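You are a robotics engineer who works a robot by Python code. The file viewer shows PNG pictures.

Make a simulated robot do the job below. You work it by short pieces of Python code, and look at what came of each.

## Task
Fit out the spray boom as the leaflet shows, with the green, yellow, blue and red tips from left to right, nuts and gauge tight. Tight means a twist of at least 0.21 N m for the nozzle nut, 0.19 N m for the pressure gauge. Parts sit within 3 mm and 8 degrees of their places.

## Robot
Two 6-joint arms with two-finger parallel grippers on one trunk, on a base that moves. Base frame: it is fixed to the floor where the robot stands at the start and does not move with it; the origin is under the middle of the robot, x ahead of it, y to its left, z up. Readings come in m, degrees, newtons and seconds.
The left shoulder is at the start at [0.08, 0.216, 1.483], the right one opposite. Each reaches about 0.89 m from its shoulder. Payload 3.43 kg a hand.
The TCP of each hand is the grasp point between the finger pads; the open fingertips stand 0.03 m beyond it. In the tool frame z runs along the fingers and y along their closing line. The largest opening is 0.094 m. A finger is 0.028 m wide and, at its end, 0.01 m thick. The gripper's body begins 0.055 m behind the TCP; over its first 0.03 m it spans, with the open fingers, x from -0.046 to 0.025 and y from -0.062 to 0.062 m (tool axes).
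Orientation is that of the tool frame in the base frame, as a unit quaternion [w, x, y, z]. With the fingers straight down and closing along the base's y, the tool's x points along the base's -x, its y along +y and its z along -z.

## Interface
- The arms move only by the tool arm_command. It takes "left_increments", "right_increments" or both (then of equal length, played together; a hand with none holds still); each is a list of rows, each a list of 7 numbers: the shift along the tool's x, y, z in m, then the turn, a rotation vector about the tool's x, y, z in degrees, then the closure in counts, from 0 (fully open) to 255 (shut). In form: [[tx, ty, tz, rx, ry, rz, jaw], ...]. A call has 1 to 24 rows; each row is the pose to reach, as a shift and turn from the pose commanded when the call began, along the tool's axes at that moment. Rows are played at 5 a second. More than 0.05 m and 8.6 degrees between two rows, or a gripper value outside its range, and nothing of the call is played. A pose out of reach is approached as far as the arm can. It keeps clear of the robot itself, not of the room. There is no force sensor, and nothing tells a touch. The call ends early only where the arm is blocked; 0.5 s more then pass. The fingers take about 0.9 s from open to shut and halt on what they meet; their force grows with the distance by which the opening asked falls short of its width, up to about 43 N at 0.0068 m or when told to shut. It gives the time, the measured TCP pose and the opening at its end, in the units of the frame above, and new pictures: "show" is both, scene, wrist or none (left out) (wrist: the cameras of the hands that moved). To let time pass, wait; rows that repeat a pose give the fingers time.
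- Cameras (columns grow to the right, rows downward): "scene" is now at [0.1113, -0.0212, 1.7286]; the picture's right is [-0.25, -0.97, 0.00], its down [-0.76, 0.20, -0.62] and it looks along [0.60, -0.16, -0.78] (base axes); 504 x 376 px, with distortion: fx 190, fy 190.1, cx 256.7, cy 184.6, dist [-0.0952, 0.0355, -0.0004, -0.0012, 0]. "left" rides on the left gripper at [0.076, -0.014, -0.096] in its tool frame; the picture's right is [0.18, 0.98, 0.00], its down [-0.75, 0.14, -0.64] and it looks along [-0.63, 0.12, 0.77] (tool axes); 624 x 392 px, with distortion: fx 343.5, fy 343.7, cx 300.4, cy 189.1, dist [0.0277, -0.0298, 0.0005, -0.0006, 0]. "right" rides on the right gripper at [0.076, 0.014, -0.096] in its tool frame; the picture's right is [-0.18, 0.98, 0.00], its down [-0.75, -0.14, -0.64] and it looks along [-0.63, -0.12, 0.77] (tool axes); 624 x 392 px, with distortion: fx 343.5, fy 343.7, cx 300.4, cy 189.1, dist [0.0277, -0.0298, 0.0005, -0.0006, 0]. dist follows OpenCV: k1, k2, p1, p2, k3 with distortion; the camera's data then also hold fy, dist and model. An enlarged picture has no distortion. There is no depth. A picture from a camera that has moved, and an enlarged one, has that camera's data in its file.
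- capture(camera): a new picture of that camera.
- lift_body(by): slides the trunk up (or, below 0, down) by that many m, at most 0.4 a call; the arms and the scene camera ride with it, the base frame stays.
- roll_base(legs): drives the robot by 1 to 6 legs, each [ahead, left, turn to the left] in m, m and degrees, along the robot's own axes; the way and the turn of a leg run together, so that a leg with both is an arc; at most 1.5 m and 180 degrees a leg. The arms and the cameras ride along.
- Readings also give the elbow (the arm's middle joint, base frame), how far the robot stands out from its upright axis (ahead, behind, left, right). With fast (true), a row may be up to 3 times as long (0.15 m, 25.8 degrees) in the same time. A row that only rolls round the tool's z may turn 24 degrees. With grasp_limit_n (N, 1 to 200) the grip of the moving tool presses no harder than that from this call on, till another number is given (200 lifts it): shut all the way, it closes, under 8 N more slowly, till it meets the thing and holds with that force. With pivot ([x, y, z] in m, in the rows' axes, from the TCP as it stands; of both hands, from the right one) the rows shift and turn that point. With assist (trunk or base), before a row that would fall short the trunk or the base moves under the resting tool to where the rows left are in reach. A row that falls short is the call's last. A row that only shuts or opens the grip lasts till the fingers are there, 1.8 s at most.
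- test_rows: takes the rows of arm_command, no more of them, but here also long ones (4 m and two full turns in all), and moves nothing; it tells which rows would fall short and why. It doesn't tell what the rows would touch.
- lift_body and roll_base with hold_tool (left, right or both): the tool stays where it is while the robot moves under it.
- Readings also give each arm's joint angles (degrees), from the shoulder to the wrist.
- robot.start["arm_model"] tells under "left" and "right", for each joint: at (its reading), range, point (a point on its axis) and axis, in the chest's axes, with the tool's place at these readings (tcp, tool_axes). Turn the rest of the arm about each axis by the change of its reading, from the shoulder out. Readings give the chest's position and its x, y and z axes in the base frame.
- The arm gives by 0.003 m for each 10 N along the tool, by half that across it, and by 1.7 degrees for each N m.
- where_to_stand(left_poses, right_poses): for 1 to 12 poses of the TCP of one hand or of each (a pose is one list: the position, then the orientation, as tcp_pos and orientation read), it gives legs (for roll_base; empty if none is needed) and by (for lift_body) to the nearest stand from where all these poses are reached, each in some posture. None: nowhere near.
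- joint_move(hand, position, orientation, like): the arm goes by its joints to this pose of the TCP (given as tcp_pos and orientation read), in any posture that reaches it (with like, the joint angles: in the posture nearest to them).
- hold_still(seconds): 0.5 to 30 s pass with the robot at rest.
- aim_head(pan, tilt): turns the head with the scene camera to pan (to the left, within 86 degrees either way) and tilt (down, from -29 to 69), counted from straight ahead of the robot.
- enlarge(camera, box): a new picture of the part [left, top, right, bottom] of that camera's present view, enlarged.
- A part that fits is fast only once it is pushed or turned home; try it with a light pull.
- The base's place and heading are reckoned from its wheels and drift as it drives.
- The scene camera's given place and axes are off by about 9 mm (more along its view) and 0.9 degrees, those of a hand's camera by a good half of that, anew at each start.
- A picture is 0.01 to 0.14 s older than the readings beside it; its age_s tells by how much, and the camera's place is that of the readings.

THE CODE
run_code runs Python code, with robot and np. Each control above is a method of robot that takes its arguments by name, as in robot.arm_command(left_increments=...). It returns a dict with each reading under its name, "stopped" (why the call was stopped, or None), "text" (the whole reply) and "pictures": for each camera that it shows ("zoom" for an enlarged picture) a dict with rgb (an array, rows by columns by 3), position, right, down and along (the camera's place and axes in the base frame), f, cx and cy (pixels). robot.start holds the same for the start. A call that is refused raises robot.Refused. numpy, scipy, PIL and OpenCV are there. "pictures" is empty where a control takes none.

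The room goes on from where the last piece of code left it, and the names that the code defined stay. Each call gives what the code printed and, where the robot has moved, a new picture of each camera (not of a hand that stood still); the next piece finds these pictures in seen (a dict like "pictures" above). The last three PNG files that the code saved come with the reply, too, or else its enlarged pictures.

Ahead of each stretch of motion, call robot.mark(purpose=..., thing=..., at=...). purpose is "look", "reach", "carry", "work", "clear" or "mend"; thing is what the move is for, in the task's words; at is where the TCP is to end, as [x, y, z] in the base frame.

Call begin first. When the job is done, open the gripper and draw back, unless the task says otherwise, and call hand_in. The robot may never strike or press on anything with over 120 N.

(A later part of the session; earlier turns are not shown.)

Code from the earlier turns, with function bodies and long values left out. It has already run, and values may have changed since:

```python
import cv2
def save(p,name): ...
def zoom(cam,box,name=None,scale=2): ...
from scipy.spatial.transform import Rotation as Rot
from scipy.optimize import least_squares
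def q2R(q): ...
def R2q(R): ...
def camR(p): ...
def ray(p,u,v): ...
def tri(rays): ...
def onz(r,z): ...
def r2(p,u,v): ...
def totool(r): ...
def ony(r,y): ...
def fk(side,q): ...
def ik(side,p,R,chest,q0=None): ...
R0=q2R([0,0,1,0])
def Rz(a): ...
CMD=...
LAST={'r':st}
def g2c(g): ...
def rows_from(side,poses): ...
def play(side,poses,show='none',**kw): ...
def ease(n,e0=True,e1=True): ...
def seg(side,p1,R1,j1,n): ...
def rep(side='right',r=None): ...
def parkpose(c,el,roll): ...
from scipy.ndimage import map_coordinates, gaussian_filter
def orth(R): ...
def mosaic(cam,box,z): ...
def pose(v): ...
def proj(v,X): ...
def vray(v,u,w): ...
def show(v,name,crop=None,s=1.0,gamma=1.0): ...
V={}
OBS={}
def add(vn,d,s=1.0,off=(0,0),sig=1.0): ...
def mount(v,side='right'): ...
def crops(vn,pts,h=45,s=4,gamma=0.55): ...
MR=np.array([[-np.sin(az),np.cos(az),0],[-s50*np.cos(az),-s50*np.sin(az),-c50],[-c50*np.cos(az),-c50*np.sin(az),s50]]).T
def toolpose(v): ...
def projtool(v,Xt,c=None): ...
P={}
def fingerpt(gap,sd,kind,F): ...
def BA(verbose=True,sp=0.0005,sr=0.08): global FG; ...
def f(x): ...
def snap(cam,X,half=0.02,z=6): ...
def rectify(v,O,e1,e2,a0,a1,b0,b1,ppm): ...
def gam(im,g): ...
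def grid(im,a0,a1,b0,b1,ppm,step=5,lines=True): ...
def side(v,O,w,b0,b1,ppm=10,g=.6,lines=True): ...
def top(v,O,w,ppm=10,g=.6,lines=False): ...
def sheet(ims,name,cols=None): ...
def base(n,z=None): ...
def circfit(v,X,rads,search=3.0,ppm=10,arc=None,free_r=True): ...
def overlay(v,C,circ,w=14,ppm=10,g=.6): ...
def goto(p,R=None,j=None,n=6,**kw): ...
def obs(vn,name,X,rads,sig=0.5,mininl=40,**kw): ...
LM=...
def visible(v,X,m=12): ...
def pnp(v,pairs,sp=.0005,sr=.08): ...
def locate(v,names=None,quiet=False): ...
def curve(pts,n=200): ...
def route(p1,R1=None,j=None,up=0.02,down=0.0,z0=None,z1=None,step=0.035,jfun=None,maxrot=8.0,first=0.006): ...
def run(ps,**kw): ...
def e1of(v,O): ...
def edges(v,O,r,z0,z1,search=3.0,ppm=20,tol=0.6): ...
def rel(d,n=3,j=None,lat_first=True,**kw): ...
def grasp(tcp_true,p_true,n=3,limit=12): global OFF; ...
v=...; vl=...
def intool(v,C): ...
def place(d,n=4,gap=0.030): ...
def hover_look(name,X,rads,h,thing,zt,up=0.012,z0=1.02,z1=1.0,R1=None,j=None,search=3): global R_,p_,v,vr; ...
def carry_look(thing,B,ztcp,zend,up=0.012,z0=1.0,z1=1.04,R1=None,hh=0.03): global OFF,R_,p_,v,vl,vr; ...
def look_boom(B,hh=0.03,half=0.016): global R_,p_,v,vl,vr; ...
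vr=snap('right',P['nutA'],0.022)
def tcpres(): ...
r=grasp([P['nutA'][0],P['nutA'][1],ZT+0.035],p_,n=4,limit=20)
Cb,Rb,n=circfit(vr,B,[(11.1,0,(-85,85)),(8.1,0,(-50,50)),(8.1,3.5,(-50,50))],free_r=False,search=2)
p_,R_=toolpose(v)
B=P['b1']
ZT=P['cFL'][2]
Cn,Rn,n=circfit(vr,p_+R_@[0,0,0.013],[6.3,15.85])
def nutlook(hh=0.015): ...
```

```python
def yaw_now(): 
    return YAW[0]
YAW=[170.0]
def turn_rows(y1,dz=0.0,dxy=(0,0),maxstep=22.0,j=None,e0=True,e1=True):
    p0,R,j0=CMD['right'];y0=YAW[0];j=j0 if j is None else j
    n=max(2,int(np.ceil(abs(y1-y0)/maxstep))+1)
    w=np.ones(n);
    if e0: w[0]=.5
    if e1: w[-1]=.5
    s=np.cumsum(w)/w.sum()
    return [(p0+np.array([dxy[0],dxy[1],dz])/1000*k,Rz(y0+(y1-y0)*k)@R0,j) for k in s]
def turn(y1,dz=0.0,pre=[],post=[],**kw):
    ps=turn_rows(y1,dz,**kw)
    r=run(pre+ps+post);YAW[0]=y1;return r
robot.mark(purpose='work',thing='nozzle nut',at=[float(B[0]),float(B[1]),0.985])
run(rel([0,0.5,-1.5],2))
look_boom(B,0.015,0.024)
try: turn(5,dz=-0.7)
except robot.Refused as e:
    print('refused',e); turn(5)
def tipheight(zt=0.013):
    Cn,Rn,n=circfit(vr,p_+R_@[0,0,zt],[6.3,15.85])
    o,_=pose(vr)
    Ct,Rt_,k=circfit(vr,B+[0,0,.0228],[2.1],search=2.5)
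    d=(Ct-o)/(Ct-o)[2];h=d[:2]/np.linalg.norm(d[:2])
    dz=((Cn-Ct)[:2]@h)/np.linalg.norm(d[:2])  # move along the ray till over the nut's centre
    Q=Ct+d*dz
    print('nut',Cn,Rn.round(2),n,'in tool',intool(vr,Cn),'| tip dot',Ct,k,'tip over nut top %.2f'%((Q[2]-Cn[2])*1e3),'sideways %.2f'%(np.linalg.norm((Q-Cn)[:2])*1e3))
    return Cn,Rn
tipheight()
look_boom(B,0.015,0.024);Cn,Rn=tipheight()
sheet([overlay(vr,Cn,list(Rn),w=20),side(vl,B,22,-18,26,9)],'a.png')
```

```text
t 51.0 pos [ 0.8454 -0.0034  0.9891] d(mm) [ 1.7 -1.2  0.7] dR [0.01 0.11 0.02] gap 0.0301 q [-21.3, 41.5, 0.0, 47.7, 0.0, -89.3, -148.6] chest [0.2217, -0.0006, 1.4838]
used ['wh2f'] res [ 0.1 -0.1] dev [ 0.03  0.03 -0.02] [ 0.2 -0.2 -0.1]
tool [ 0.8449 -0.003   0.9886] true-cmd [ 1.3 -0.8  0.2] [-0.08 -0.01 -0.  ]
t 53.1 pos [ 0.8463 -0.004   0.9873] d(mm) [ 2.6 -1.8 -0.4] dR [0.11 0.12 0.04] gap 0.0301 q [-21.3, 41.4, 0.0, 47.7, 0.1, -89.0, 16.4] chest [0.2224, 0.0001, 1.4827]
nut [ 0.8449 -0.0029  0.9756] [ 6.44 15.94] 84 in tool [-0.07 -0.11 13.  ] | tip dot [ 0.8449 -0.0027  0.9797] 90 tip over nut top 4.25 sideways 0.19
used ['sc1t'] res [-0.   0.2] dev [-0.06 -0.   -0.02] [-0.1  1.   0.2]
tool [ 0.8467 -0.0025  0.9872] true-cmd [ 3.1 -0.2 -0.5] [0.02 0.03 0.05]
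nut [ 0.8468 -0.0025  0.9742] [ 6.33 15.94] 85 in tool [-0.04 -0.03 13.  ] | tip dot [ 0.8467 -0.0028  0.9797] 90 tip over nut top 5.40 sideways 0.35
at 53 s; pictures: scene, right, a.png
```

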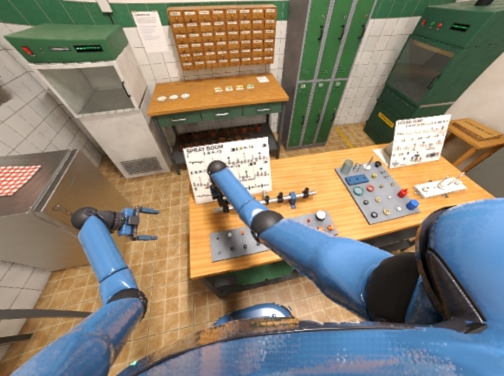

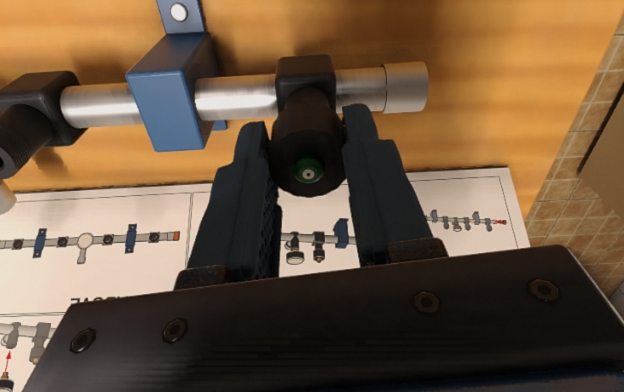

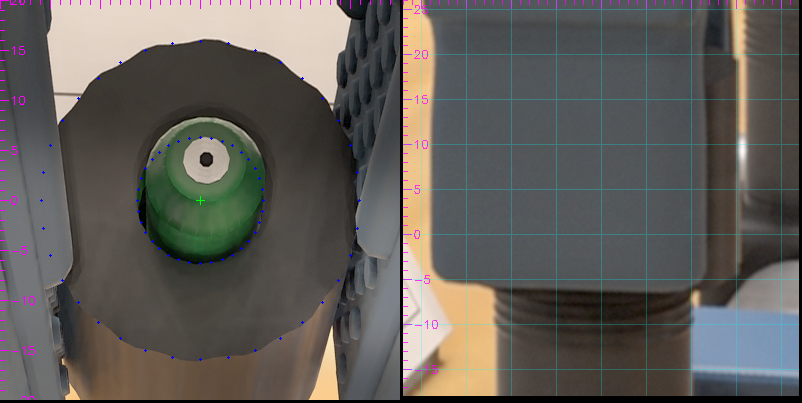

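```python
turn(-145,dz=-2.0)
look_boom(B,0.015,0.024);Cn,Rn=tipheight()
print(LAST['r']['text'])
sheet([overlay(vr,Cn,list(Rn),w=20),side(vl,B,22,-18,26,9)],'a.png')
```

```text
t 55.0 pos [ 0.8454 -0.0033  0.9856] d(mm) [ 1.7 -1.1 -0.1] dR [-0.11 -0.03  0.06] gap 0.0301 q [-21.4, 41.3, 0.0, 47.5, -0.1, -88.8, 166.3] chest [0.2219, -0.0001, 1.4827]
tool [ 0.8464 -0.0022  0.9847] true-cmd [ 2.8  0.1 -1. ] [-0.08 -0.03  0.16]
nut [ 0.8463 -0.0022  0.9717] [ 6.37 15.88] 82 in tool [-0.09 -0.03 13.  ] | tip dot [ 0.8468 -0.0023  0.9797] 89 tip over nut top 7.46 sideways 0.28
t: 55.0
left_tcp_pos: [0.7552, 0.2981, 1.0477]
left_orientation: [0.32, 0.735, 0.576, -0.156]
left_finger_gap: 0.0937
left_joint angles: [27.0, 20.5, 0.0, 84.4, 43.5, -111.0, -117.0]
left_elbow: [0.4444, 0.2893, 1.1564]
right_tcp_pos: [0.8454, -0.0033, 0.9856]
right_orientation: [0.001, 0.953, 0.301, 0.0]
right_finger_gap: 0.0301
right_joint angles: [-21.4, 41.3, 0.0, 47.5, -0.1, -88.8, 166.3]
right_elbow: [0.549, -0.1177, 1.2348]
right joints allow a turn about the tool's z of: [0.0, -330.0]
trunk travel left (down, up): [-0.814, 0.026]
robot x, y, heading: [0.2246, 0.0018, 0.2]
stands out: [0.722, 0.369, 0.493, 0.306]
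chest position: [0.2219, -0.0001, 1.4827]
chest axes: [[1.0, 0.0015, -0.0005], [-0.0015, 1.0, 0.0], [0.0005, 0.0, 1.0]]
head pan, tilt: [-14.6, 51.5]
at 55 s; pictures: scene, right, a.png
```

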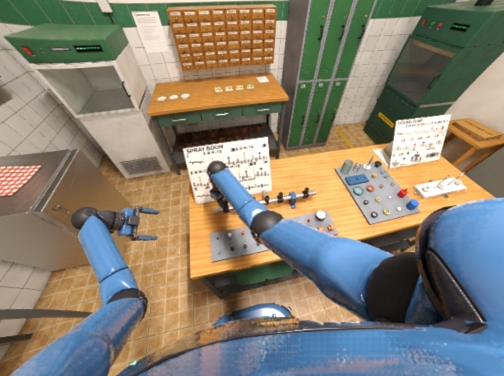

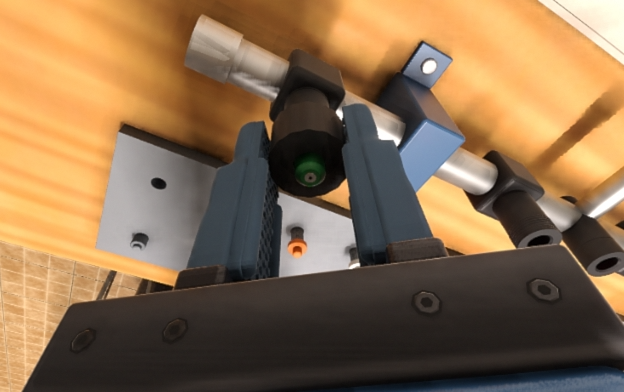

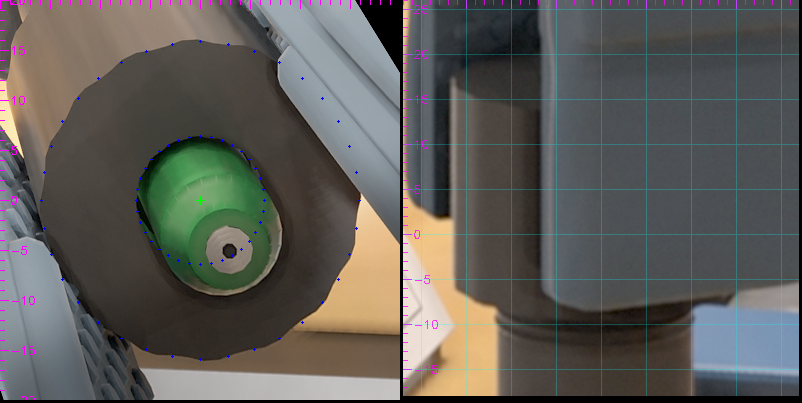

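```python
def rewind(y1,gap=0.042,dz=0,dxy=(0,0),close=False,**kw):
    p0,R,_=CMD['right'];j=g2c(gap)
    ps=[(p0,R,j)]+turn_rows(y1,dz,dxy,maxstep=23.5,j=j)
    if close: ps+=[(ps[-1][0],ps[-1][1],255)]
    r=run(ps,**kw);YAW[0]=y1;return r
rewind(185)
look_boom(B,0.015,0.024);Cn,Rn=tipheight()
print('L',edges(vl,B,11,-25,-15))
sheet([overlay(vr,Cn,list(Rn),w=20),side(vl,B,22,-18,26,9)],'a.png')
```

```text
Traceback (most recent call last):
  File "code46", line 6, in <module>
    rewind(185)
    ~~~~~~^^^^^
  File "code46", line 5, in rewind
    r=run(ps,**kw);YAW[0]=y1;return r
  File "code25", line 30, in run
    if 'every row is in reach' not in t: raise RuntimeError(t)
                                         ^^^^^^^^^^^^^^^^^^^^^
RuntimeError: right hand would fall short: row 10, 11, 12, 13, 14, 15, 16, 17 (row 10: joint 6 at its end (1 is at the shoulder); short by 0.001 m and 167.0 degrees; another posture of the arm reaches the last pose; with assist the robot looks for a place from which the rows are in reach)
at 55 s; pictures: scene
```

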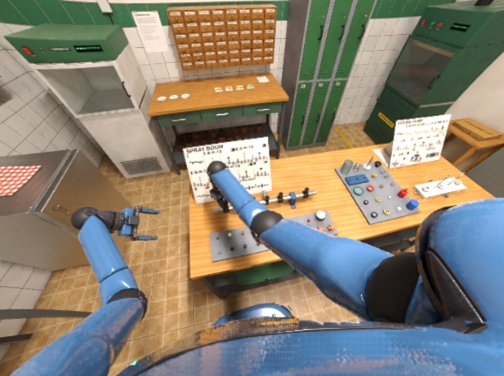

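```python
def rows_from(side,poses):
    p0,R0_,_=CMD[side]; rows=[];prev=np.zeros(3)
    for p,R,j in poses:
        rv=Rot.from_matrix(R0_.T@R).as_rotvec(degrees=True);a=np.linalg.norm(rv)
        if a>1e-6:
            alt=rv/a*(a-360)
            if np.linalg.norm(alt-prev)<np.linalg.norm(rv-prev): rv=alt
        prev=rv
        rows.append([float(x) for x in np.r_[R0_.T@(np.array(p)-p0),rv,j]])
    return rows
rewind(185)
look_boom(B,0.015,0.024);Cn,Rn=tipheight()
print('L',edges(vl,B,11,-25,-15))
sheet([overlay(vr,Cn,list(Rn),w=20),side(vl,B,22,-18,26,9)],'a.png')
```

```text
t 59.2 pos [ 0.8454 -0.0029  0.986 ] d(mm) [ 1.7 -0.7  0.3] dR [-0.13  0.34  0.16] gap 0.042 q [-21.3, 41.6, 0.0, 46.9, 0.0, -88.8, -163.7] chest [0.2209, -0.0001, 1.4835]
used ['wh2f'] res [-0.3  0.3] dev [-0.08 -0.13  0.04] [-1.5  1.7  0.2]
tool [ 0.8444 -0.0009  0.9865] true-cmd [0.8 1.3 0.8] [ 0.06  0.24 -0.03]
nut [ 0.844  -0.0011  0.9735] [ 6.36 15.94] 89 in tool [-0.35  0.14 13.  ] | tip dot [ 0.8432 -0.0015  0.9797] 89 tip over nut top 7.22 sideways 0.45
L (np.float64(-0.88), np.float64(10.73))
at 59 s; pictures: scene, right, a.png
```

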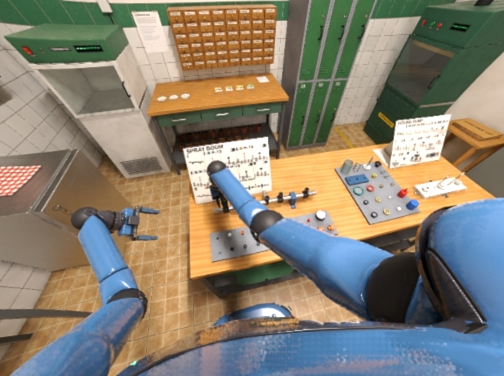

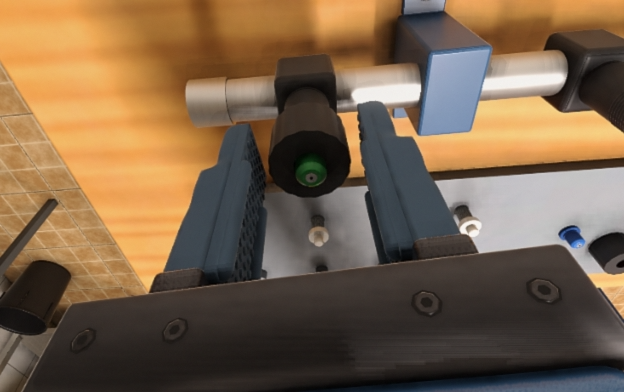

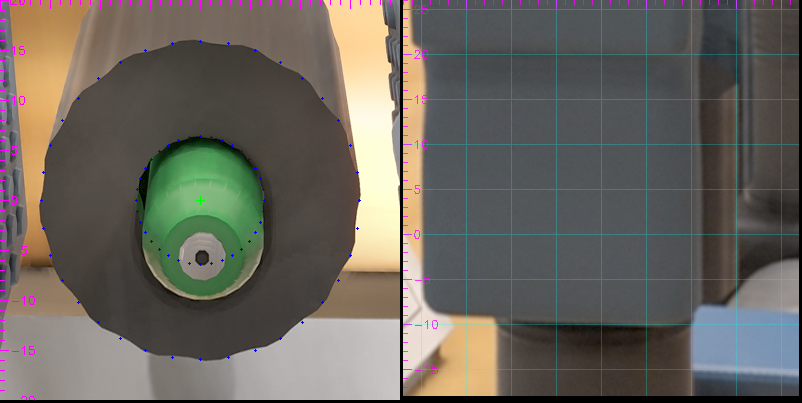

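```python
def phase(v,C,r=15.9,N=None):
    th=np.radians(np.arange(0,360,1.0));rs=np.arange(r-0.9,r+0.7,0.02)
    X=C+np.stack([rs[None]*np.cos(th)[:,None],rs[None]*np.sin(th)[:,None],0*rs[None]*th[:,None]],-1)/1000
    uv=proj(v,X).astype(np.float32);im=np.sqrt(cv2.remap(v['rgb'],uv[...,0],uv[...,1],cv2.INTER_CUBIC).astype(np.float32)+4)
    g=np.sqrt((gaussian_filter(im,(0.7,2.5,0),order=(0,1,0))**2).sum(-1));j=g[:,4:-4].argmax(1)+4;m=g.max(1);rr=rs[j]
    ok=(np.abs(rr-r)<0.45)&(m>0.25*np.median(m))
    out={}
    for n in (N or range(12,30)):
        A=np.c_[np.ones(360),np.cos(th),np.sin(th),np.cos(2*th),np.sin(2*th),np.cos(n*th),np.sin(n*th)][ok];c=np.linalg.lstsq(A,rr[ok],rcond=None)[0]
        out[n]=(round(float(np.hypot(c[5],c[6])),3),round(float(np.degrees(np.arctan2(c[6],c[5]))/n%(360/n)),1))
    return out
print(phase(vr,Cn))
def yawlag():
    R=CMD['right'][1];a=Rot.from_matrix(q2R(LAST['r']['right_orientation'])@R.T).as_rotvec(degrees=True)[2]
    b=Rot.from_matrix((vr['R']@MR.T)@R.T).as_rotvec(degrees=True)[2]
    return round(a,2),round(b,2)
print(yawlag())
p0,R,_=CMD['right']
def grip(limit):
    p0,R,_=CMD['right'];return run([(p0,R,255)],grasp_limit_n=limit)
ps=turn_rows(65,dz=-1.0,j=255)
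run([(p0,R,255)]+ps,grasp_limit_n=16);YAW[0]=65
look_boom(B,0.015,0.024);Cn,Rn=tipheight();print(phase(vr,Cn,N=[18]),yawlag())
sheet([overlay(vr,Cn,list(Rn),w=20),side(vl,B,22,-18,26,9)],'a.png')
```

```text
{12: (0.02, 15.9), 13: (0.02, 9.8), 14: (0.019, 3.0), 15: (0.013, 22.6), 16: (0.165, 4.7), 17: (0.019, 11.0), 18: (0.014, 5.8), 19: (0.013, 2.1), 20: (0.014, 15.9), 21: (0.009, 12.1), 22: (0.012, 8.2), 23: (0.009, 5.1), 24: (0.01, 1.2), 25: (0.008, 13.0), 26: (0.009, 9.8), 27: (0.004, 6.8), 28: (0.008, 4.1), 29: (0.003, 1.9)}
(np.float64(0.16), np.float64(0.09))
t 62.6 pos [ 0.8456 -0.0026  0.9846] d(mm) [ 1.9 -0.4 -0.1] dR [-0.04 -0.16 -0.16] gap 0.0307 q [-21.3, 41.5, 0.0, 47.2, 0.0, -88.4, -43.2] chest [0.2212, 0.0001, 1.4835]
tool [ 0.846  -0.0009  0.9838] true-cmd [ 2.3  1.3 -0.9] [ 0.01 -0.13 -0.32]
nut [ 0.8462 -0.0007  0.9708] [ 6.38 15.9 ] 48 in tool [-0.26 -0.11 13.  ] | tip dot [ 0.8452 -0.0022  0.9797] 90 tip over nut top 6.58 sideways 0.10
{18: (0.058, 4.9)} (np.float64(-0.16), np.float64(-0.32))
at 63 s; pictures: scene, right, a.png
```

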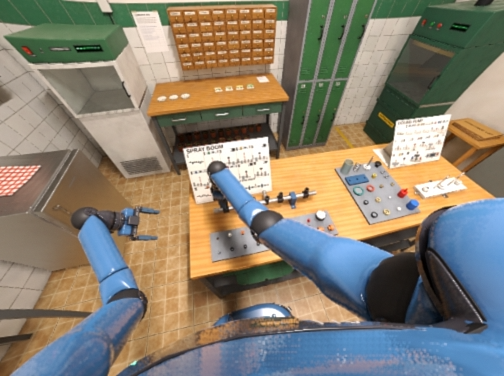

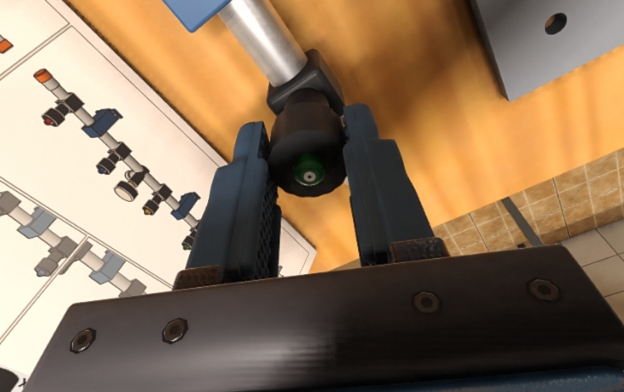

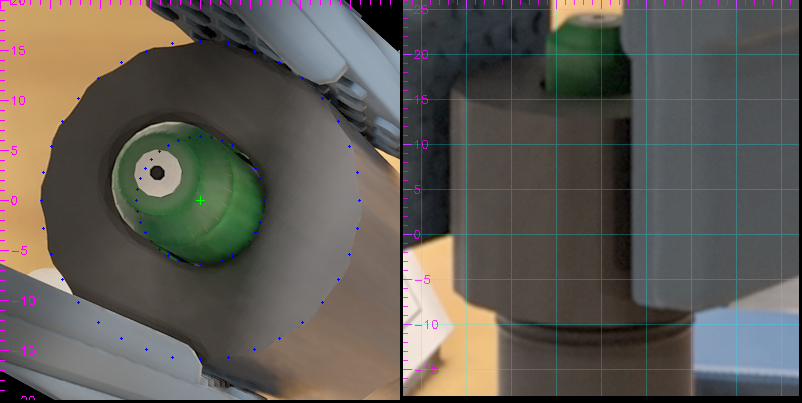

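```python
print(phase(vr,Cn,N=[16]))
HL=[side(vl,B,22,-22,26,9)];HV=[vl]
turn(-55,dz=-1.0)
look_boom(B,0.015,0.024);Cn,Rn=tipheight();print(phase(vr,Cn,N=[16]),yawlag())
HL.append(side(vl,B,22,-22,26,9));HV.append(vl)
sheet([overlay(vr,Cn,list(Rn),w=20)]+HL[-2:],'a.png')
```

```text
{16: (0.145, 20.0)}
t 64.5 pos [ 0.8455 -0.0026  0.9844] d(mm) [ 1.8 -0.4  0.7] dR [ 0.05 -0.15 -0.18] gap 0.0302 q [-21.3, 41.4, 0.0, 47.1, 0.0, -88.4, 76.6] chest [0.2209, -0.0, 1.4835]
used ['or2f', 'wh2f', 'sc1t'] res [-0.3 -0.4  2.   1.1 -0.8 -0.3] dev [ 0.01  0.04 -0.2 ] [-0.2  0.   0.3]
tool [ 0.8456 -0.0022  0.9836] true-cmd [ 1.9  0.  -0.1] [-0.04  0.01  0.02]
nut [ 0.8462 -0.0033  0.9706] [ 6.42 15.93] 83 in tool [-1.21 -0.07 13.  ] | tip dot [ 0.8455 -0.0028  0.9797] 90 tip over nut top 8.15 sideways 0.38
{16: (0.152, 16.9)} (np.float64(-0.18), np.float64(-0.16))
at 64 s; pictures: scene, right, a.png
```

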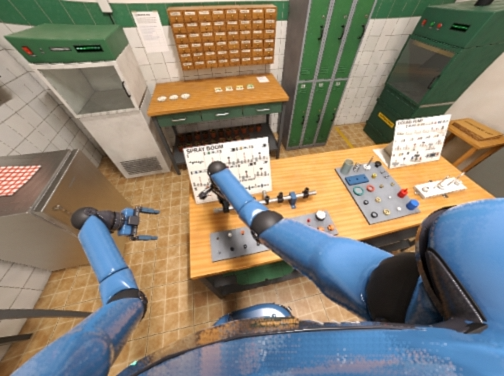

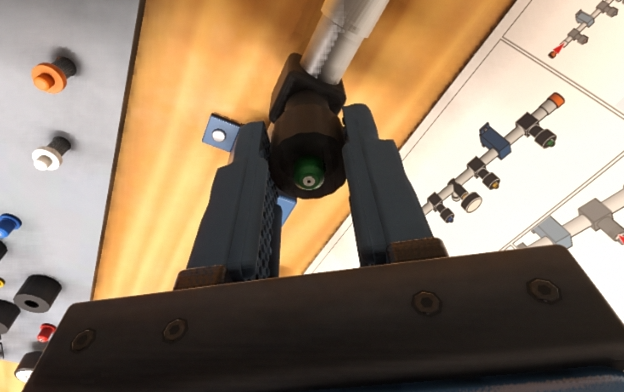

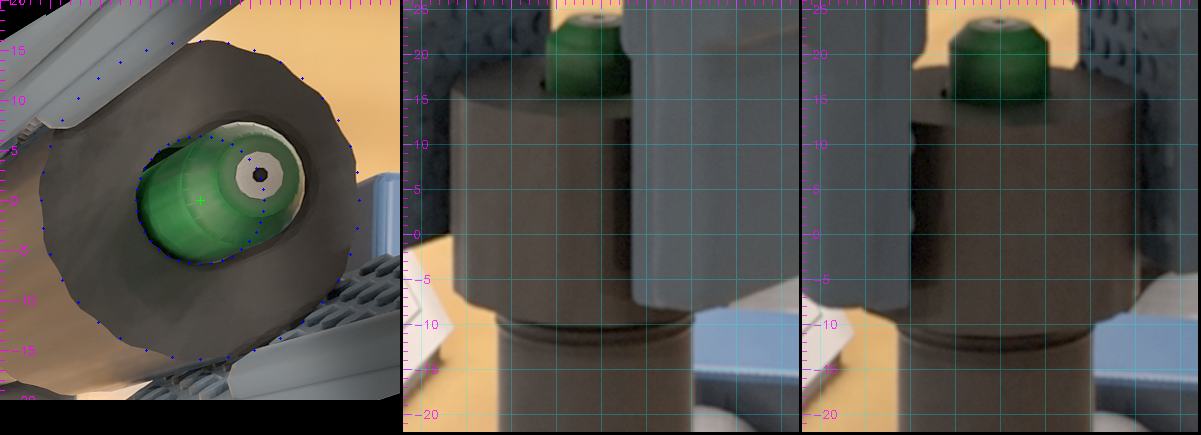

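```python
turn(-145,dz=-0.1)
look_boom(B,0.015,0.024);Cn,Rn=tipheight();print(phase(vr,Cn,N=[16]),'expected',(16.9-90)%22.5,yawlag())
HL.append(side(vl,B,22,-22,26,9));HV.append(vl)
sheet([overlay(vr,Cn,list(Rn),w=20)]+HL[-2:],'a.png')
```

```text
t 66.1 pos [ 0.8459 -0.0026  0.984 ] d(mm) [ 2.2 -0.4  0.4] dR [-0.22 -0.07 -0.09] gap 0.0302 q [-21.4, 41.5, 0.0, 46.8, -0.2, -88.3, 166.6] chest [0.2213, -0.0004, 1.4835]
tool [ 0.8468 -0.0022  0.9845] true-cmd [3.1 0.  0.9] [-0.22 -0.15 -0.1 ]
nut [ 0.8459 -0.0029  0.9715] [ 6.33 15.93] 72 in tool [-1.17 -0.01 13.  ] | tip dot [ 0.8455 -0.0034  0.9797] 90 tip over nut top 8.86 sideways 0.24
{16: (0.162, 16.9)} expected 16.900000000000006 (np.float64(-0.09), np.float64(-0.1))
at 66 s; pictures: scene, right, a.png
```

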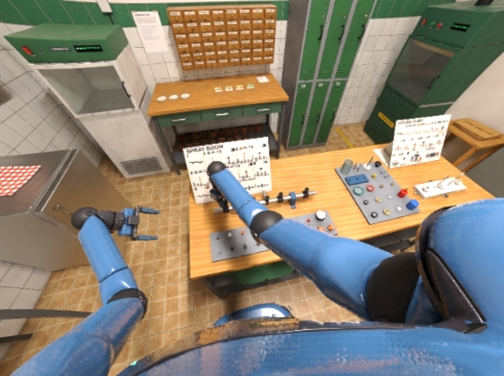

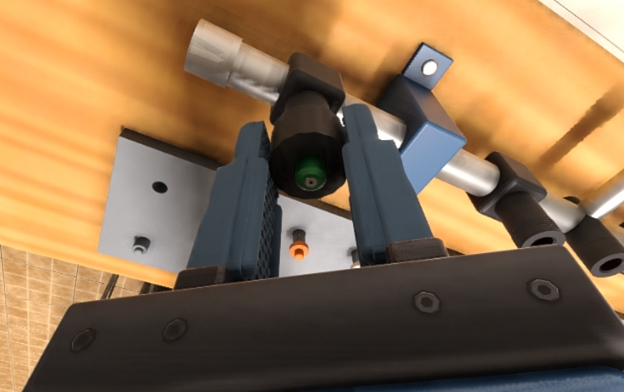

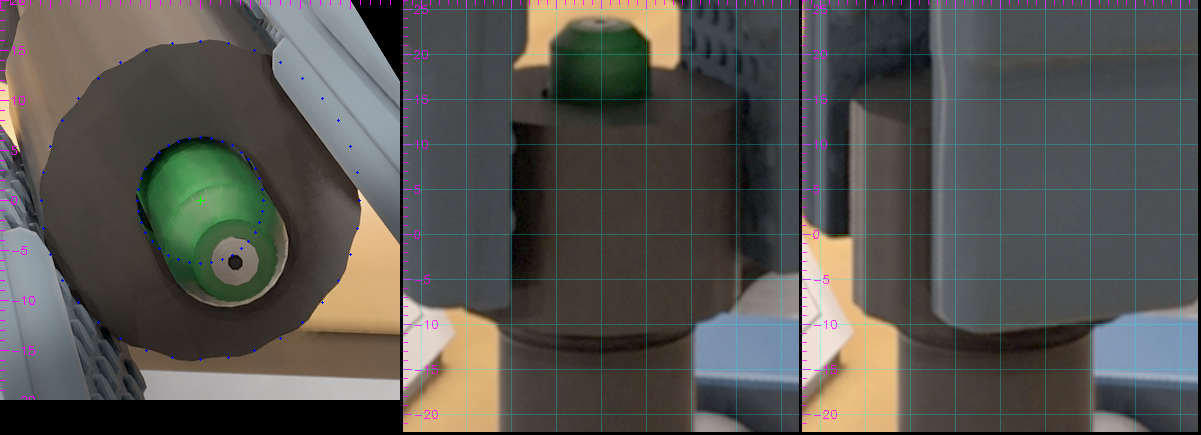

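```python
def quick():
    global vr,p_,R_
    vr=snap('right',[B,B+[0,0,0.015]],0.024,z=4);p_,R_=toolpose(vr)
    Cn,Rn=tipheight();ph=phase(vr,Cn,N=[16])[16];return Cn,ph[1],ph[0]
rewind(185,close=True,dz=0.3,grasp_limit_n=16)
Cn,ph,a=quick();print(ph,a,yawlag())
for y in (75,-35,-145):
    d=y-YAW[0];turn(y,dz=-0.45)
    Cn,ph2,a=quick();slip=(ph2-(ph+d)+11.25)%22.5-11.25;ph=ph2
    lag=yawlag();print('yaw',y,'phase',ph2,a,'slip',round(slip,1),'lag',lag)
    if np.mean(lag)>0.35 or abs(slip)>5: break
vl=snap('left',[B,B+[0,0,0.015]],0.025);HL.append(side(vl,B,22,-22,26,9))
sheet([overlay(vr,Cn,[6.3,15.9],w=20)]+HL[-2:],'a.png')
```

```text
t 72.6 pos [ 0.8451 -0.0032  0.983 ] d(mm) [ 1.4 -1.  -0.9] dR [-0.01  0.34  0.16] gap 0.0309 q [-21.3, 41.6, 0.0, 46.6, 0.1, -88.5, -163.7] chest [0.2213, -0.0002, 1.4835]
nut [ 0.8446 -0.0022  0.9702] [ 6.36 16.08] 82 in tool [-0.56 -0.08 13.  ] | tip dot [ 0.8452 -0.0027  0.9797] 86 tip over nut top 8.74 sideways 0.44
16.9 0.165 (np.float64(0.16), np.float64(0.15))
t 74.4 pos [ 0.8455 -0.0004  0.9831] d(mm) [ 1.8  1.8 -0.4] dR [ 0.14 -0.18 -0.21] gap 0.0309 q [-21.3, 41.3, 0.0, 47.2, 0.1, -88.2, -53.4] chest [0.2219, 0.0002, 1.4816]
nut [ 0.8448 -0.0013  0.97  ] [ 6.35 16.08] 58 in tool [-0.59 -0.17 13.  ] | tip dot [ 0.8442 -0.0023  0.9797] 90 tip over nut top 8.13 sideways 0.12
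yaw 75 phase 19.5 0.142 slip 0.1 lag (np.float64(-0.21), np.float64(-0.26))
t 76.1 pos [ 0.8461 -0.002   0.9831] d(mm) [2.4 0.2 0.1] dR [-0.07 -0.22 -0.38] gap 0.0307 q [-21.4, 41.3, 0.0, 47.0, -0.3, -88.2, 56.9] chest [0.2228, -0.0003, 1.4819]
nut [ 0.8454 -0.0022  0.9696] [ 6.46 16.05] 82 in tool [-0.82 -0.12 13.  ] | tip dot [ 0.8446 -0.0021  0.9797] 90 tip over nut top 9.32 sideways 0.48
yaw -35 phase 1.2 0.125 slip 1.7 lag (np.float64(-0.38), np.float64(-0.45))
t 77.8 pos [ 0.8456 -0.002   0.9827] d(mm) [1.9 0.2 0.1] dR [ 0.07  0.14 -0.34] gap 0.0308 q [-21.3, 41.5, 0.0, 46.7, 0.2, -88.2, 166.6] chest [0.2224, -0.0004, 1.4819]
nut [ 0.8441 -0.0028  0.9694] [ 6.33 15.94] 70 in tool [-0.89 -0.13 13.  ] | tip dot [ 0.8442 -0.0031  0.9797] 90 tip over nut top 10.30 sideways 0.29
yaw -145 phase 5.1 0.147 slip 1.4 lag (np.float64(-0.34), np.float64(-0.39))
at 78 s; pictures: scene, a.png
```

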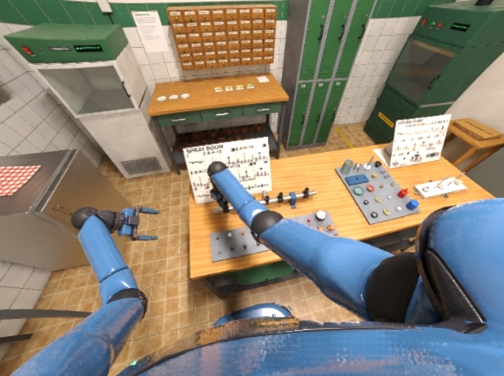

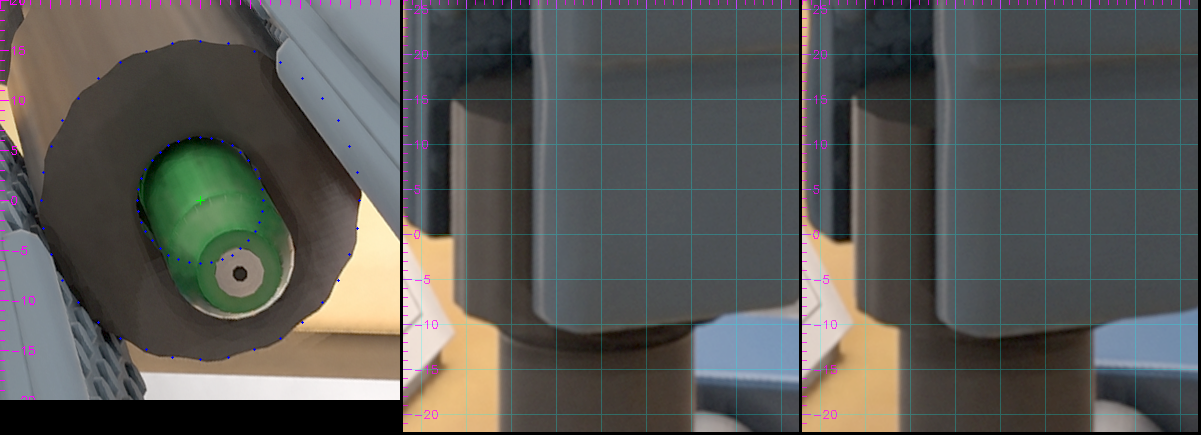

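```python
rewind(185,close=True,dz=0.3,grasp_limit_n=16)
Cn,ph,a=quick();print(ph,a,yawlag())
for y in (130,75,20,-35,-90,-145):
    d=y-YAW[0];turn(y,dz=-0.2)
    Cn,ph2,a=quick();slip=(ph2-(ph+d)+11.25)%22.5-11.25;ph=ph2
    lag=yawlag();print('yaw',y,'phase',ph2,a,'slip',round(slip,1),'lag',lag)
    if np.mean(lag)>0.3 or abs(slip)>5: break
vl=snap('left',[B,B+[0,0,0.015]],0.025);HL.append(side(vl,B,22,-22,26,9))
sheet([overlay(vr,Cn,[6.3,15.9],w=20)]+HL[-2:],'a.png')
```

```text
t 84.4 pos [ 0.8445 -0.0022  0.9849] d(mm) [0.8 0.  2. ] dR [-0.1  -0.23  0.04] gap 0.0312 q [-21.3, 41.4, 0.0, 46.9, 0.0, -88.2, -163.7] chest [0.2206, -0.0013, 1.4823]
nut [ 0.8464 -0.0022  0.9718] [ 6.29 15.69] 79 in tool [ 0.97  0.06 13.  ] | tip dot [ 0.8449 -0.0026  0.9797] 88 tip over nut top 9.91 sideways 0.44
4.9 0.166 (np.float64(0.04), np.float64(0.05))
t 86.5 pos [ 0.8453 -0.0012  0.9836] d(mm) [1.6 1.  0.9] dR [ 0.06 -0.15 -0.31] gap 0.0312 q [-21.4, 41.5, 0.0, 46.8, 0.0, -88.1, -108.1] chest [0.2209, -0.0008, 1.4822]
nut [ 0.8463 -0.0021  0.9709] [ 6.32 15.8 ] 64 in tool [ 0.99  0.01 13.  ] | tip dot [ 0.8456 -0.0019  0.9797] 90 tip over nut top 9.52 sideways 0.50
yaw 130 phase 17.1 0.156 slip -0.3 lag (np.float64(-0.31), np.float64(-0.4))
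t 88.5 pos [ 0.8457 -0.0018  0.9825] d(mm) [2.  0.4 0. ] dR [ 0.07 -0.09 -0.44] gap 0.0311 q [-21.4, 41.8, 0.0, 46.3, -0.1, -87.9, -53.1] chest [0.2225, 0.0009, 1.4831]
nut [ 0.8465 -0.0042  0.9715] [ 6.27 15.78] 69 in tool [ 1.07 -0.01 13.  ] | tip dot [ 0.8467 -0.0033  0.9797] 90 tip over nut top 9.46 sideways 0.14
yaw 75 phase 7.2 0.156 slip 0.1 lag (np.float64(-0.44), np.float64(-0.41))
t 90.2 pos [ 0.8471 -0.0015  0.9825] d(mm) [3.4 0.7 0.2] dR [ 0.04 -0.23 -0.19] gap 0.0311 q [-21.4, 41.6, 0.0, 46.5, -0.1, -87.9, 1.7] chest [0.223, 0.0008, 1.4831]
nut [ 0.8455 -0.0019  0.971 ] [ 6.25 15.78] 67 in tool [ 0.79 -0.01 13.  ] | tip dot [ 0.8465 -0.0021  0.9797] 90 tip over nut top 9.79 sideways 0.39
yaw 20 phase 20.4 0.142 slip 0.7 lag (np.float64(-0.19), np.float64(-0.23))
t 91.8 pos [ 0.8467 -0.0035  0.9822] d(mm) [ 3.  -1.3  0.1] dR [-0.07 -0.22 -0.28] gap 0.0309 q [-21.3, 41.8, 0.0, 46.1, -0.2, -87.8, 56.7] chest [0.2223, -0.0005, 1.4823]
nut [ 0.8462 -0.0024  0.9683] [ 6.3  15.77] 66 in tool [ 0.58 -0.03 13.  ] | tip dot [ 0.8454 -0.0022  0.9797] 90 tip over nut top 10.42 sideways 0.47
yaw -35 phase 11.6 0.131 slip 1.2 lag (np.float64(-0.28), np.float64(-0.32))
t 93.2 pos [ 0.8456 -0.0027  0.9826] d(mm) [ 1.9 -0.5  0.7] dR [ 0.08  0.08 -0.16] gap 0.0309 q [-21.3, 41.7, 0.0, 46.2, 0.1, -87.9, 111.5] chest [0.2223, -0.0006, 1.4823]
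nut [ 0.8468 -0.003   0.9687] [ 6.19 15.81] 61 in tool [ 0.31  0.03 13.  ] | tip dot [ 0.8466 -0.003   0.9797] 90 tip over nut top 10.98 sideways 0.17
yaw -90 phase 4.0 0.133 slip 2.4 lag (np.float64(-0.16), np.float64(-0.17))
t 94.5 pos [ 0.8468 -0.0027  0.983 ] d(mm) [ 3.1 -0.5  1.3] dR [ 0.    0.   -0.09] gap 0.0301 q [-21.4, 41.6, 0.0, 46.4, 0.0, -87.9, 166.5] chest [0.2226, -0.0003, 1.4823]
nut [ 0.8465 -0.0022  0.9688] [ 6.3  15.83] 72 in tool [-0.53 -0.01 13.  ] | tip dot [ 0.8466 -0.0024  0.9797] 90 tip over nut top 10.90 sideways 0.27
yaw -145 phase 21.5 0.137 slip 5.0 lag (np.float64(-0.09), np.float64(-0.04))
at 94 s; pictures: scene, a.png
```

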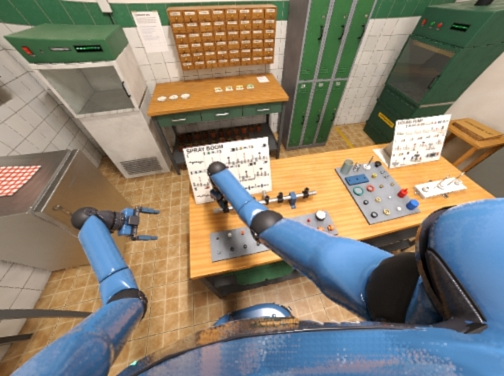

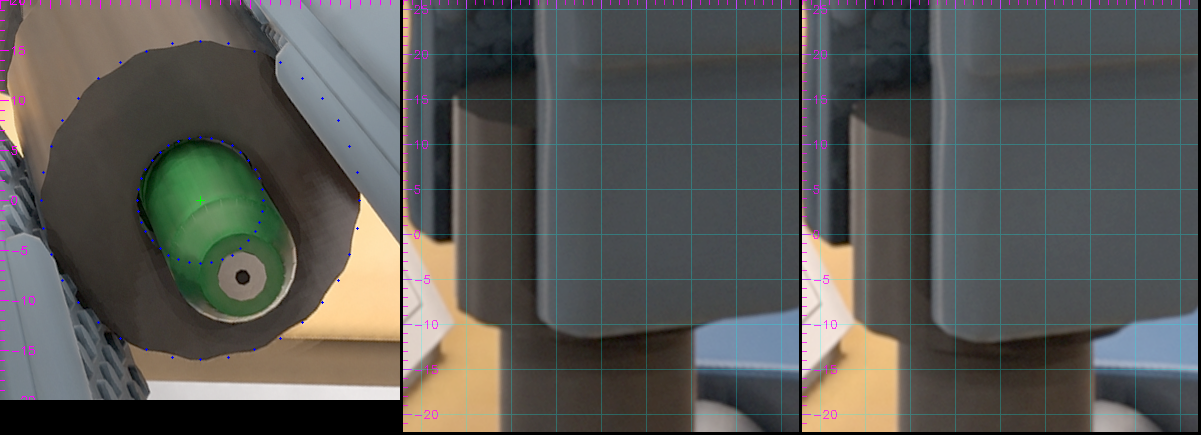

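```python
rewind(185,close=True,dz=-0.3,grasp_limit_n=18)
Cn,ph,a=quick();print(ph,a,yawlag())
for y in (152,119,86,53,20):
    d=y-YAW[0];turn(y,dz=-0.1,maxstep=12)
    Cn,ph2,a=quick();slip=(ph2-(ph+d)+11.25)%22.5-11.25;ph=ph2
    lag=yawlag();print('yaw',y,'phase',ph2,a,'slip',round(slip,1),'lag',lag)
    if np.mean(lag)>0.4 or abs(slip)>7: break
vl=snap('left',[B,B+[0,0,0.015]],0.025);HL.append(side(vl,B,22,-22,26,9))
sheet([overlay(vr,Cn,[6.3,15.9],w=20)]+HL[-2:],'a.png')
```

```text
t 99.8 pos [ 0.8458 -0.0031  0.982 ] d(mm) [ 2.1 -0.9  0.6] dR [-0.12  0.22  0.27] gap 0.0307 q [-21.4, 41.9, 0.0, 45.7, 0.0, -87.8, -163.7] chest [0.2226, -0.0005, 1.4823]
nut [ 0.8458 -0.0018  0.9695] [ 6.28 15.98] 74 in tool [-0.79 -0.16 13.  ] | tip dot [ 0.8453 -0.0024  0.9797] 85 tip over nut top 10.78 sideways 0.56
21.2 0.151 (np.float64(0.27), np.float64(0.13))
t 100.9 pos [ 0.8453 -0.0026  0.9827] d(mm) [ 1.6 -0.4  1.4] dR [0.06 0.22 0.34] gap 0.0301 q [-21.3, 41.7, 0.0, 46.0, 0.1, -87.8, -130.9] chest [0.2221, 0.0, 1.4823]
nut [ 0.8451 -0.0027  0.9684] [ 6.39 15.96] 64 in tool [ 0.14 -0.08 13.  ] | tip dot [ 0.8453 -0.0035  0.9797] 90 tip over nut top 10.38 sideways 0.55
yaw 152 phase 18.0 0.177 slip 7.3 lag (np.float64(0.34), np.float64(0.25))
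at 101 s; pictures: scene, right, a.png
```

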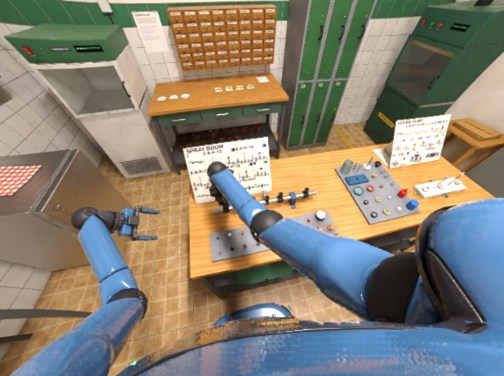

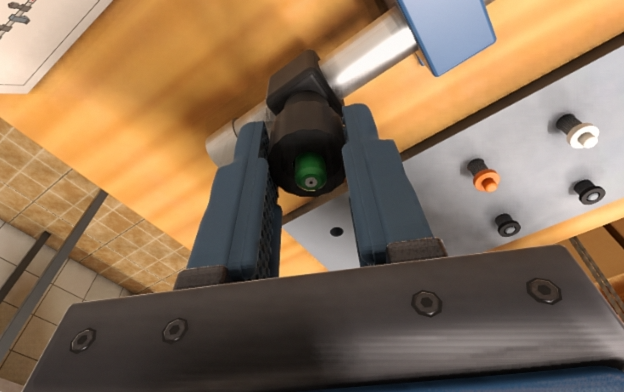

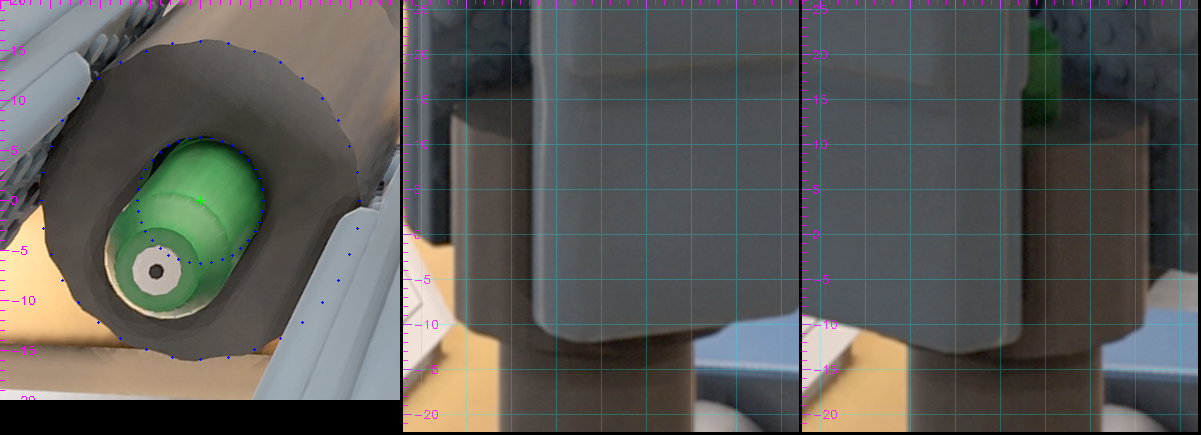

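```python
for i,y in enumerate((143,134,125)):
    d=y-YAW[0];ps=turn_rows(y,maxstep=12)
    run(ps,grasp_limit_n=28);YAW[0]=y
    Cn,ph2,a=quick();mv=(ph2-ph+16)%22.5-16;ph=ph2
    lag=yawlag();print('yaw',y,'phase',ph2,a,'nut moved',round(mv,1),'lag',lag)
    if np.mean(lag)>0.85: break
```

```text
t 101.8 pos [ 0.8454 -0.0025  0.9827] d(mm) [ 1.7 -0.3  1.4] dR [0.04 0.11 0.17] gap 0.0299 q [-21.3, 41.6, 0.0, 46.1, 0.2, -87.8, -121.7] chest [0.2217, 0.0002, 1.4811]
nut [ 0.8449 -0.0025  0.968 ] [ 6.37 15.9 ] 57 in tool [ 0.15 -0.06 13.  ] | tip dot [ 0.8453 -0.0036  0.9797] 90 tip over nut top 10.34 sideways 0.51
yaw 143 phase 8.9 0.159 nut moved -9.1 lag (np.float64(0.17), np.float64(0.11))
t 102.6 pos [ 0.8455 -0.0023  0.9826] d(mm) [ 1.8 -0.1  1.3] dR [0.2  0.17 0.46] gap 0.0299 q [-21.3, 41.7, 0.0, 46.0, 0.2, -87.8, -113.1] chest [0.2218, 0.0001, 1.4811]
nut [ 0.8454 -0.0019  0.9681] [ 6.29 15.93] 55 in tool [ 0.22  0.03 13.  ] | tip dot [ 0.8456 -0.0029  0.9797] 90 tip over nut top 10.37 sideways 0.42
yaw 134 phase 0.4 0.163 nut moved -8.5 lag (np.float64(0.46), np.float64(0.41))
t 103.2 pos [ 0.8456 -0.0022  0.9826] d(mm) [1.9 0.  1.3] dR [0.21 0.15 0.74] gap 0.0299 q [-21.3, 41.7, 0.0, 46.0, 0.3, -87.7, -104.3] chest [0.2218, 0.0001, 1.4811]
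nut [ 0.8449 -0.0014  0.9669] [ 6.35 15.95] 59 in tool [ 0.16 -0.06 13.  ] | tip dot [ 0.8454 -0.0035  0.9797] 90 tip over nut top 10.25 sideways 0.51
yaw 125 phase 14.2 0.164 nut moved -8.7 lag (np.float64(0.74), np.float64(0.7))
at 103 s; pictures: scene, right, 555_zoom.png, 559_zoom.png, 560_zoom.png
```

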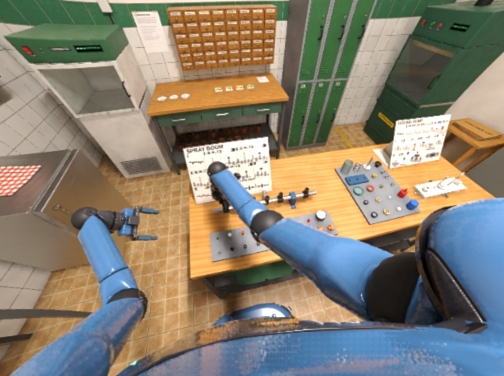

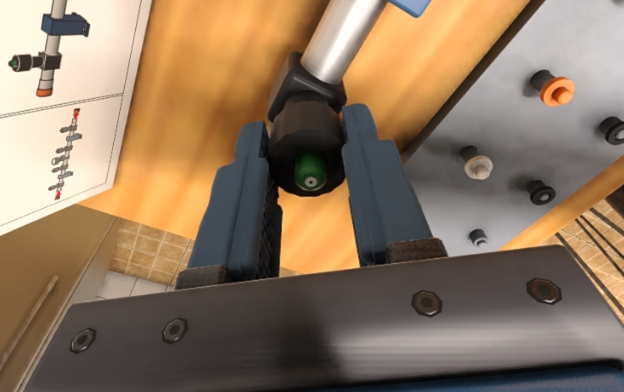

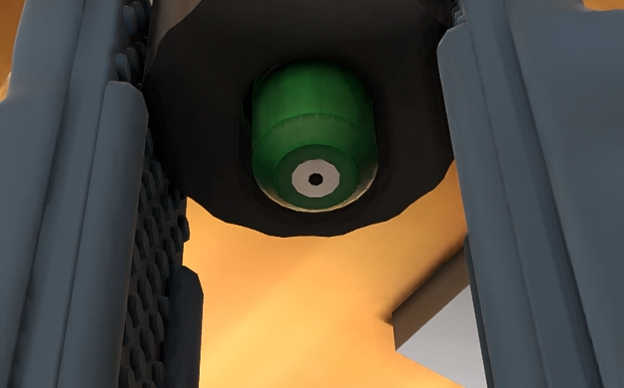

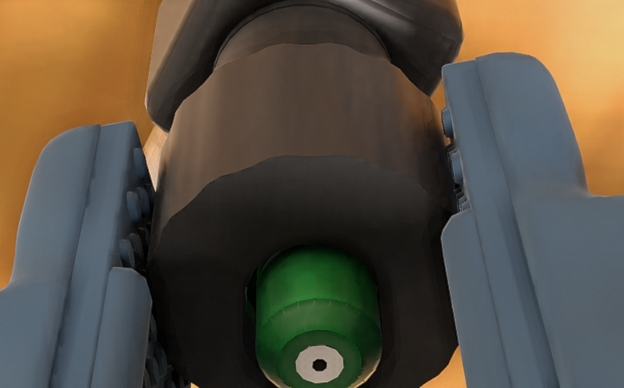

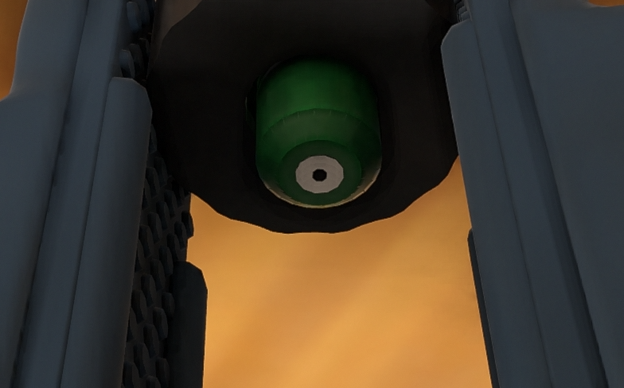

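```python
def quick():
    global vr,p_,R_
    vr=snap('right',[B,B+[0,0,0.015]],0.024,z=4);p_,R_=toolpose(vr)
    Cn,Rn=tipheight();ph=phase(vr,Cn,N=[16])[16];sheet([overlay(vr,Cn,[6.3,15.9],w=20,ppm=6)],'a.png');return Cn,ph[1],ph[0]
p0,R,_=CMD['right']
run([(p0,Rz(122.5)@R0,255),(p0,Rz(120)@R0,255)]);YAW[0]=120
Cn,ph2,a=quick();print('moved',(ph2-ph+16)%22.5-16,yawlag());ph=ph2;vA=mosaic('right',[0,0,624,250],2)
p0,R,_=CMD['right']
robot.mark(purpose='clear',thing='nozzle nut',at=[float(x) for x in p0])
run([(p0,R,g2c(0.042))])
Cn,ph2,a=quick();print('moved',(ph2-ph+11)%22.5-11,yawlag());ph=ph2;vB=mosaic('right',[0,0,624,250],2)
def relrot(vA,vB):
    """true change of the tool's yaw between two views, from the far background"""
    sift=cv2.SIFT_create(3000,contrastThreshold=0.02)
    def feats(v):
        g=cv2.cvtColor(v['rgb'],cv2.COLOR_RGB2GRAY);h,w=g.shape;m=np.zeros((h,w),np.uint8)
        m[15:int(h*.85),15:int(w*.27)]=255;m[15:int(h*.85),int(w*.70):-15]=255
        return sift.detectAndCompute(g,m)
    (k1,d1),(k2,d2)=feats(vA),feats(vB)
    ms=[a for a,b in cv2.BFMatcher().knnMatch(d1,d2,k=2) if a.distance<0.7*b.distance]
    a=np.array([k1[m.queryIdx].pt for m in ms]);b=np.array([k2[m.trainIdx].pt for m in ms])
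    pA,RA=toolpose(vA);oA,RcA=pose(vA)
    X=np.array([onz(vray(vA,*u),ZT) for u in a])
    def f(x):
        Rd=Rot.from_rotvec(x[:3]).as_matrix();o=pA+Rd@(oA-pA)+x[3:];Y=(X-o)@(Rd@RcA)
        uv=np.c_[vB['cx']+vB['f']*Y[:,0]/Y[:,2],vB['cy']+vB['f']*Y[:,1]/Y[:,2]]
        return np.r_[(uv-b).ravel(),x[3:]/.0005,x[:2]/.005]
    s=least_squares(f,np.zeros(6),x_scale=1e-3,loss='cauchy',f_scale=.5)
    return np.degrees(s.x[:3]).round(2),(s.x[3:]*1e3).round(2),len(ms),np.median(np.abs(s.fun)).round(2)
print(relrot(vA,vB))
```

```text
t 103.9 pos [ 0.8457 -0.0022  0.9826] d(mm) [2.  0.  1.3] dR [0.31 0.08 0.77] gap 0.0299 q [-21.3, 41.7, 0.0, 46.0, 0.3, -87.6, -99.4] chest [0.2216, 0.0001, 1.4811]
nut [ 0.845  -0.0022  0.9688] [ 6.32 15.95] 56 in tool [ 0.18 -0.   13.  ] | tip dot [ 0.8448 -0.0028  0.9797] 90 tip over nut top 10.24 sideways 0.42
moved -4.899999999999999 (np.float64(0.77), np.float64(0.74))
t 104.7 pos [ 0.8461 -0.0036  0.9818] d(mm) [ 2.4 -1.4  0.5] dR [-0.08  0.31 -0.  ] gap 0.0419 q [-21.3, 41.6, 0.0, 46.2, 0.1, -87.9, -98.7] chest [0.2205, -0.0007, 1.4831]
nut [ 0.846  -0.0026  0.969 ] [ 6.31 15.96] 68 in tool [-1.34 -0.93 13.  ] | tip dot [ 0.8457 -0.003   0.9797] 90 tip over nut top 10.34 sideways 0.45
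moved -0.7000000000000011 (np.float64(-0.0), np.float64(0.03))
(array([-0.09,  0.25, -1.63]), array([ 0.61, -2.36, -0.  ]), 256, np.float64(0.29))
at 105 s; pictures: scene, right, a.png
```

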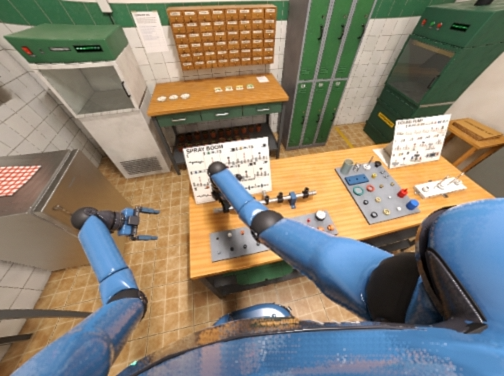

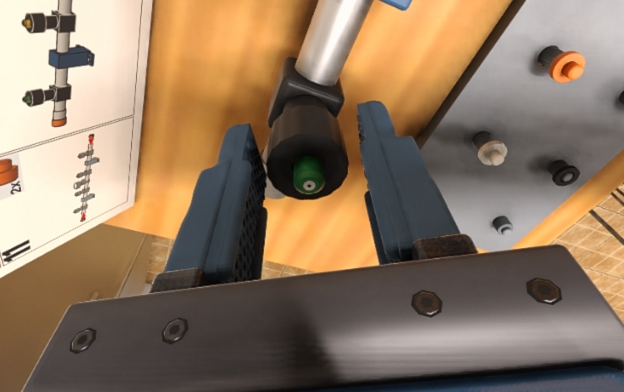

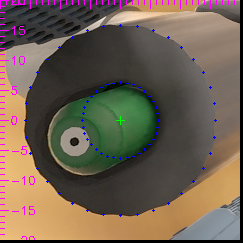

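```python
P['tip1']=B+[0,0,.0225]
for vv in (vA,vB):
    pairs=[]
    for n_,rad in dict(or2f=[8.1],wh1f=[8.1],s2f=[8.1,4.5],tip1=[2.1]).items():
        C,R,k=circfit(vv,P[n_],rad,search=4);pairs.append((P[n_],proj(vv,C)));print(n_,k,((C-P[n_])*1e3).round(1))
    d0=vv['dev'].copy();s=pnp(vv,pairs,sp=.002,sr=.5);p,R=toolpose(vv)
    print(p,Rot.from_matrix(R@CMD['right'][1].T).as_rotvec(degrees=True).round(2),s.fun[:-6].round(1));vv['dev']=d0
sheet([cv2.resize(vA['rgb'],None,fx=.6,fy=.6),cv2.resize(vB['rgb'],None,fx=.6,fy=.6)],'a.png',1)
```

```text
or2f 70 [-1.8  1.8  0. ]
wh1f 48 [-0.6  2.   0. ]
s2f 151 [-0.6  2.9  0. ]
tip1 90 [-0.6 -0.6  0. ]
[ 0.8455 -0.0016  0.9819] [0.27 0.06 1.78] [-0.5  0.   1.7 -1.6 -0.2  0.8 -0.1  0.1]
or2f 72 [ 0.  -0.6  0. ]
wh1f 50 [ 0.2 -0.4  0. ]
s2f 153 [ 0.1 -0.6  0. ]
tip1 90 [ 0.4 -0.8  0. ]
[ 0.8456 -0.0035  0.9821] [0.05 0.09 0.12] [-0.4 -0.   1.6 -1.5 -0.3  0.9 -0.1  0.2]
at 105 s; pictures: a.png
```

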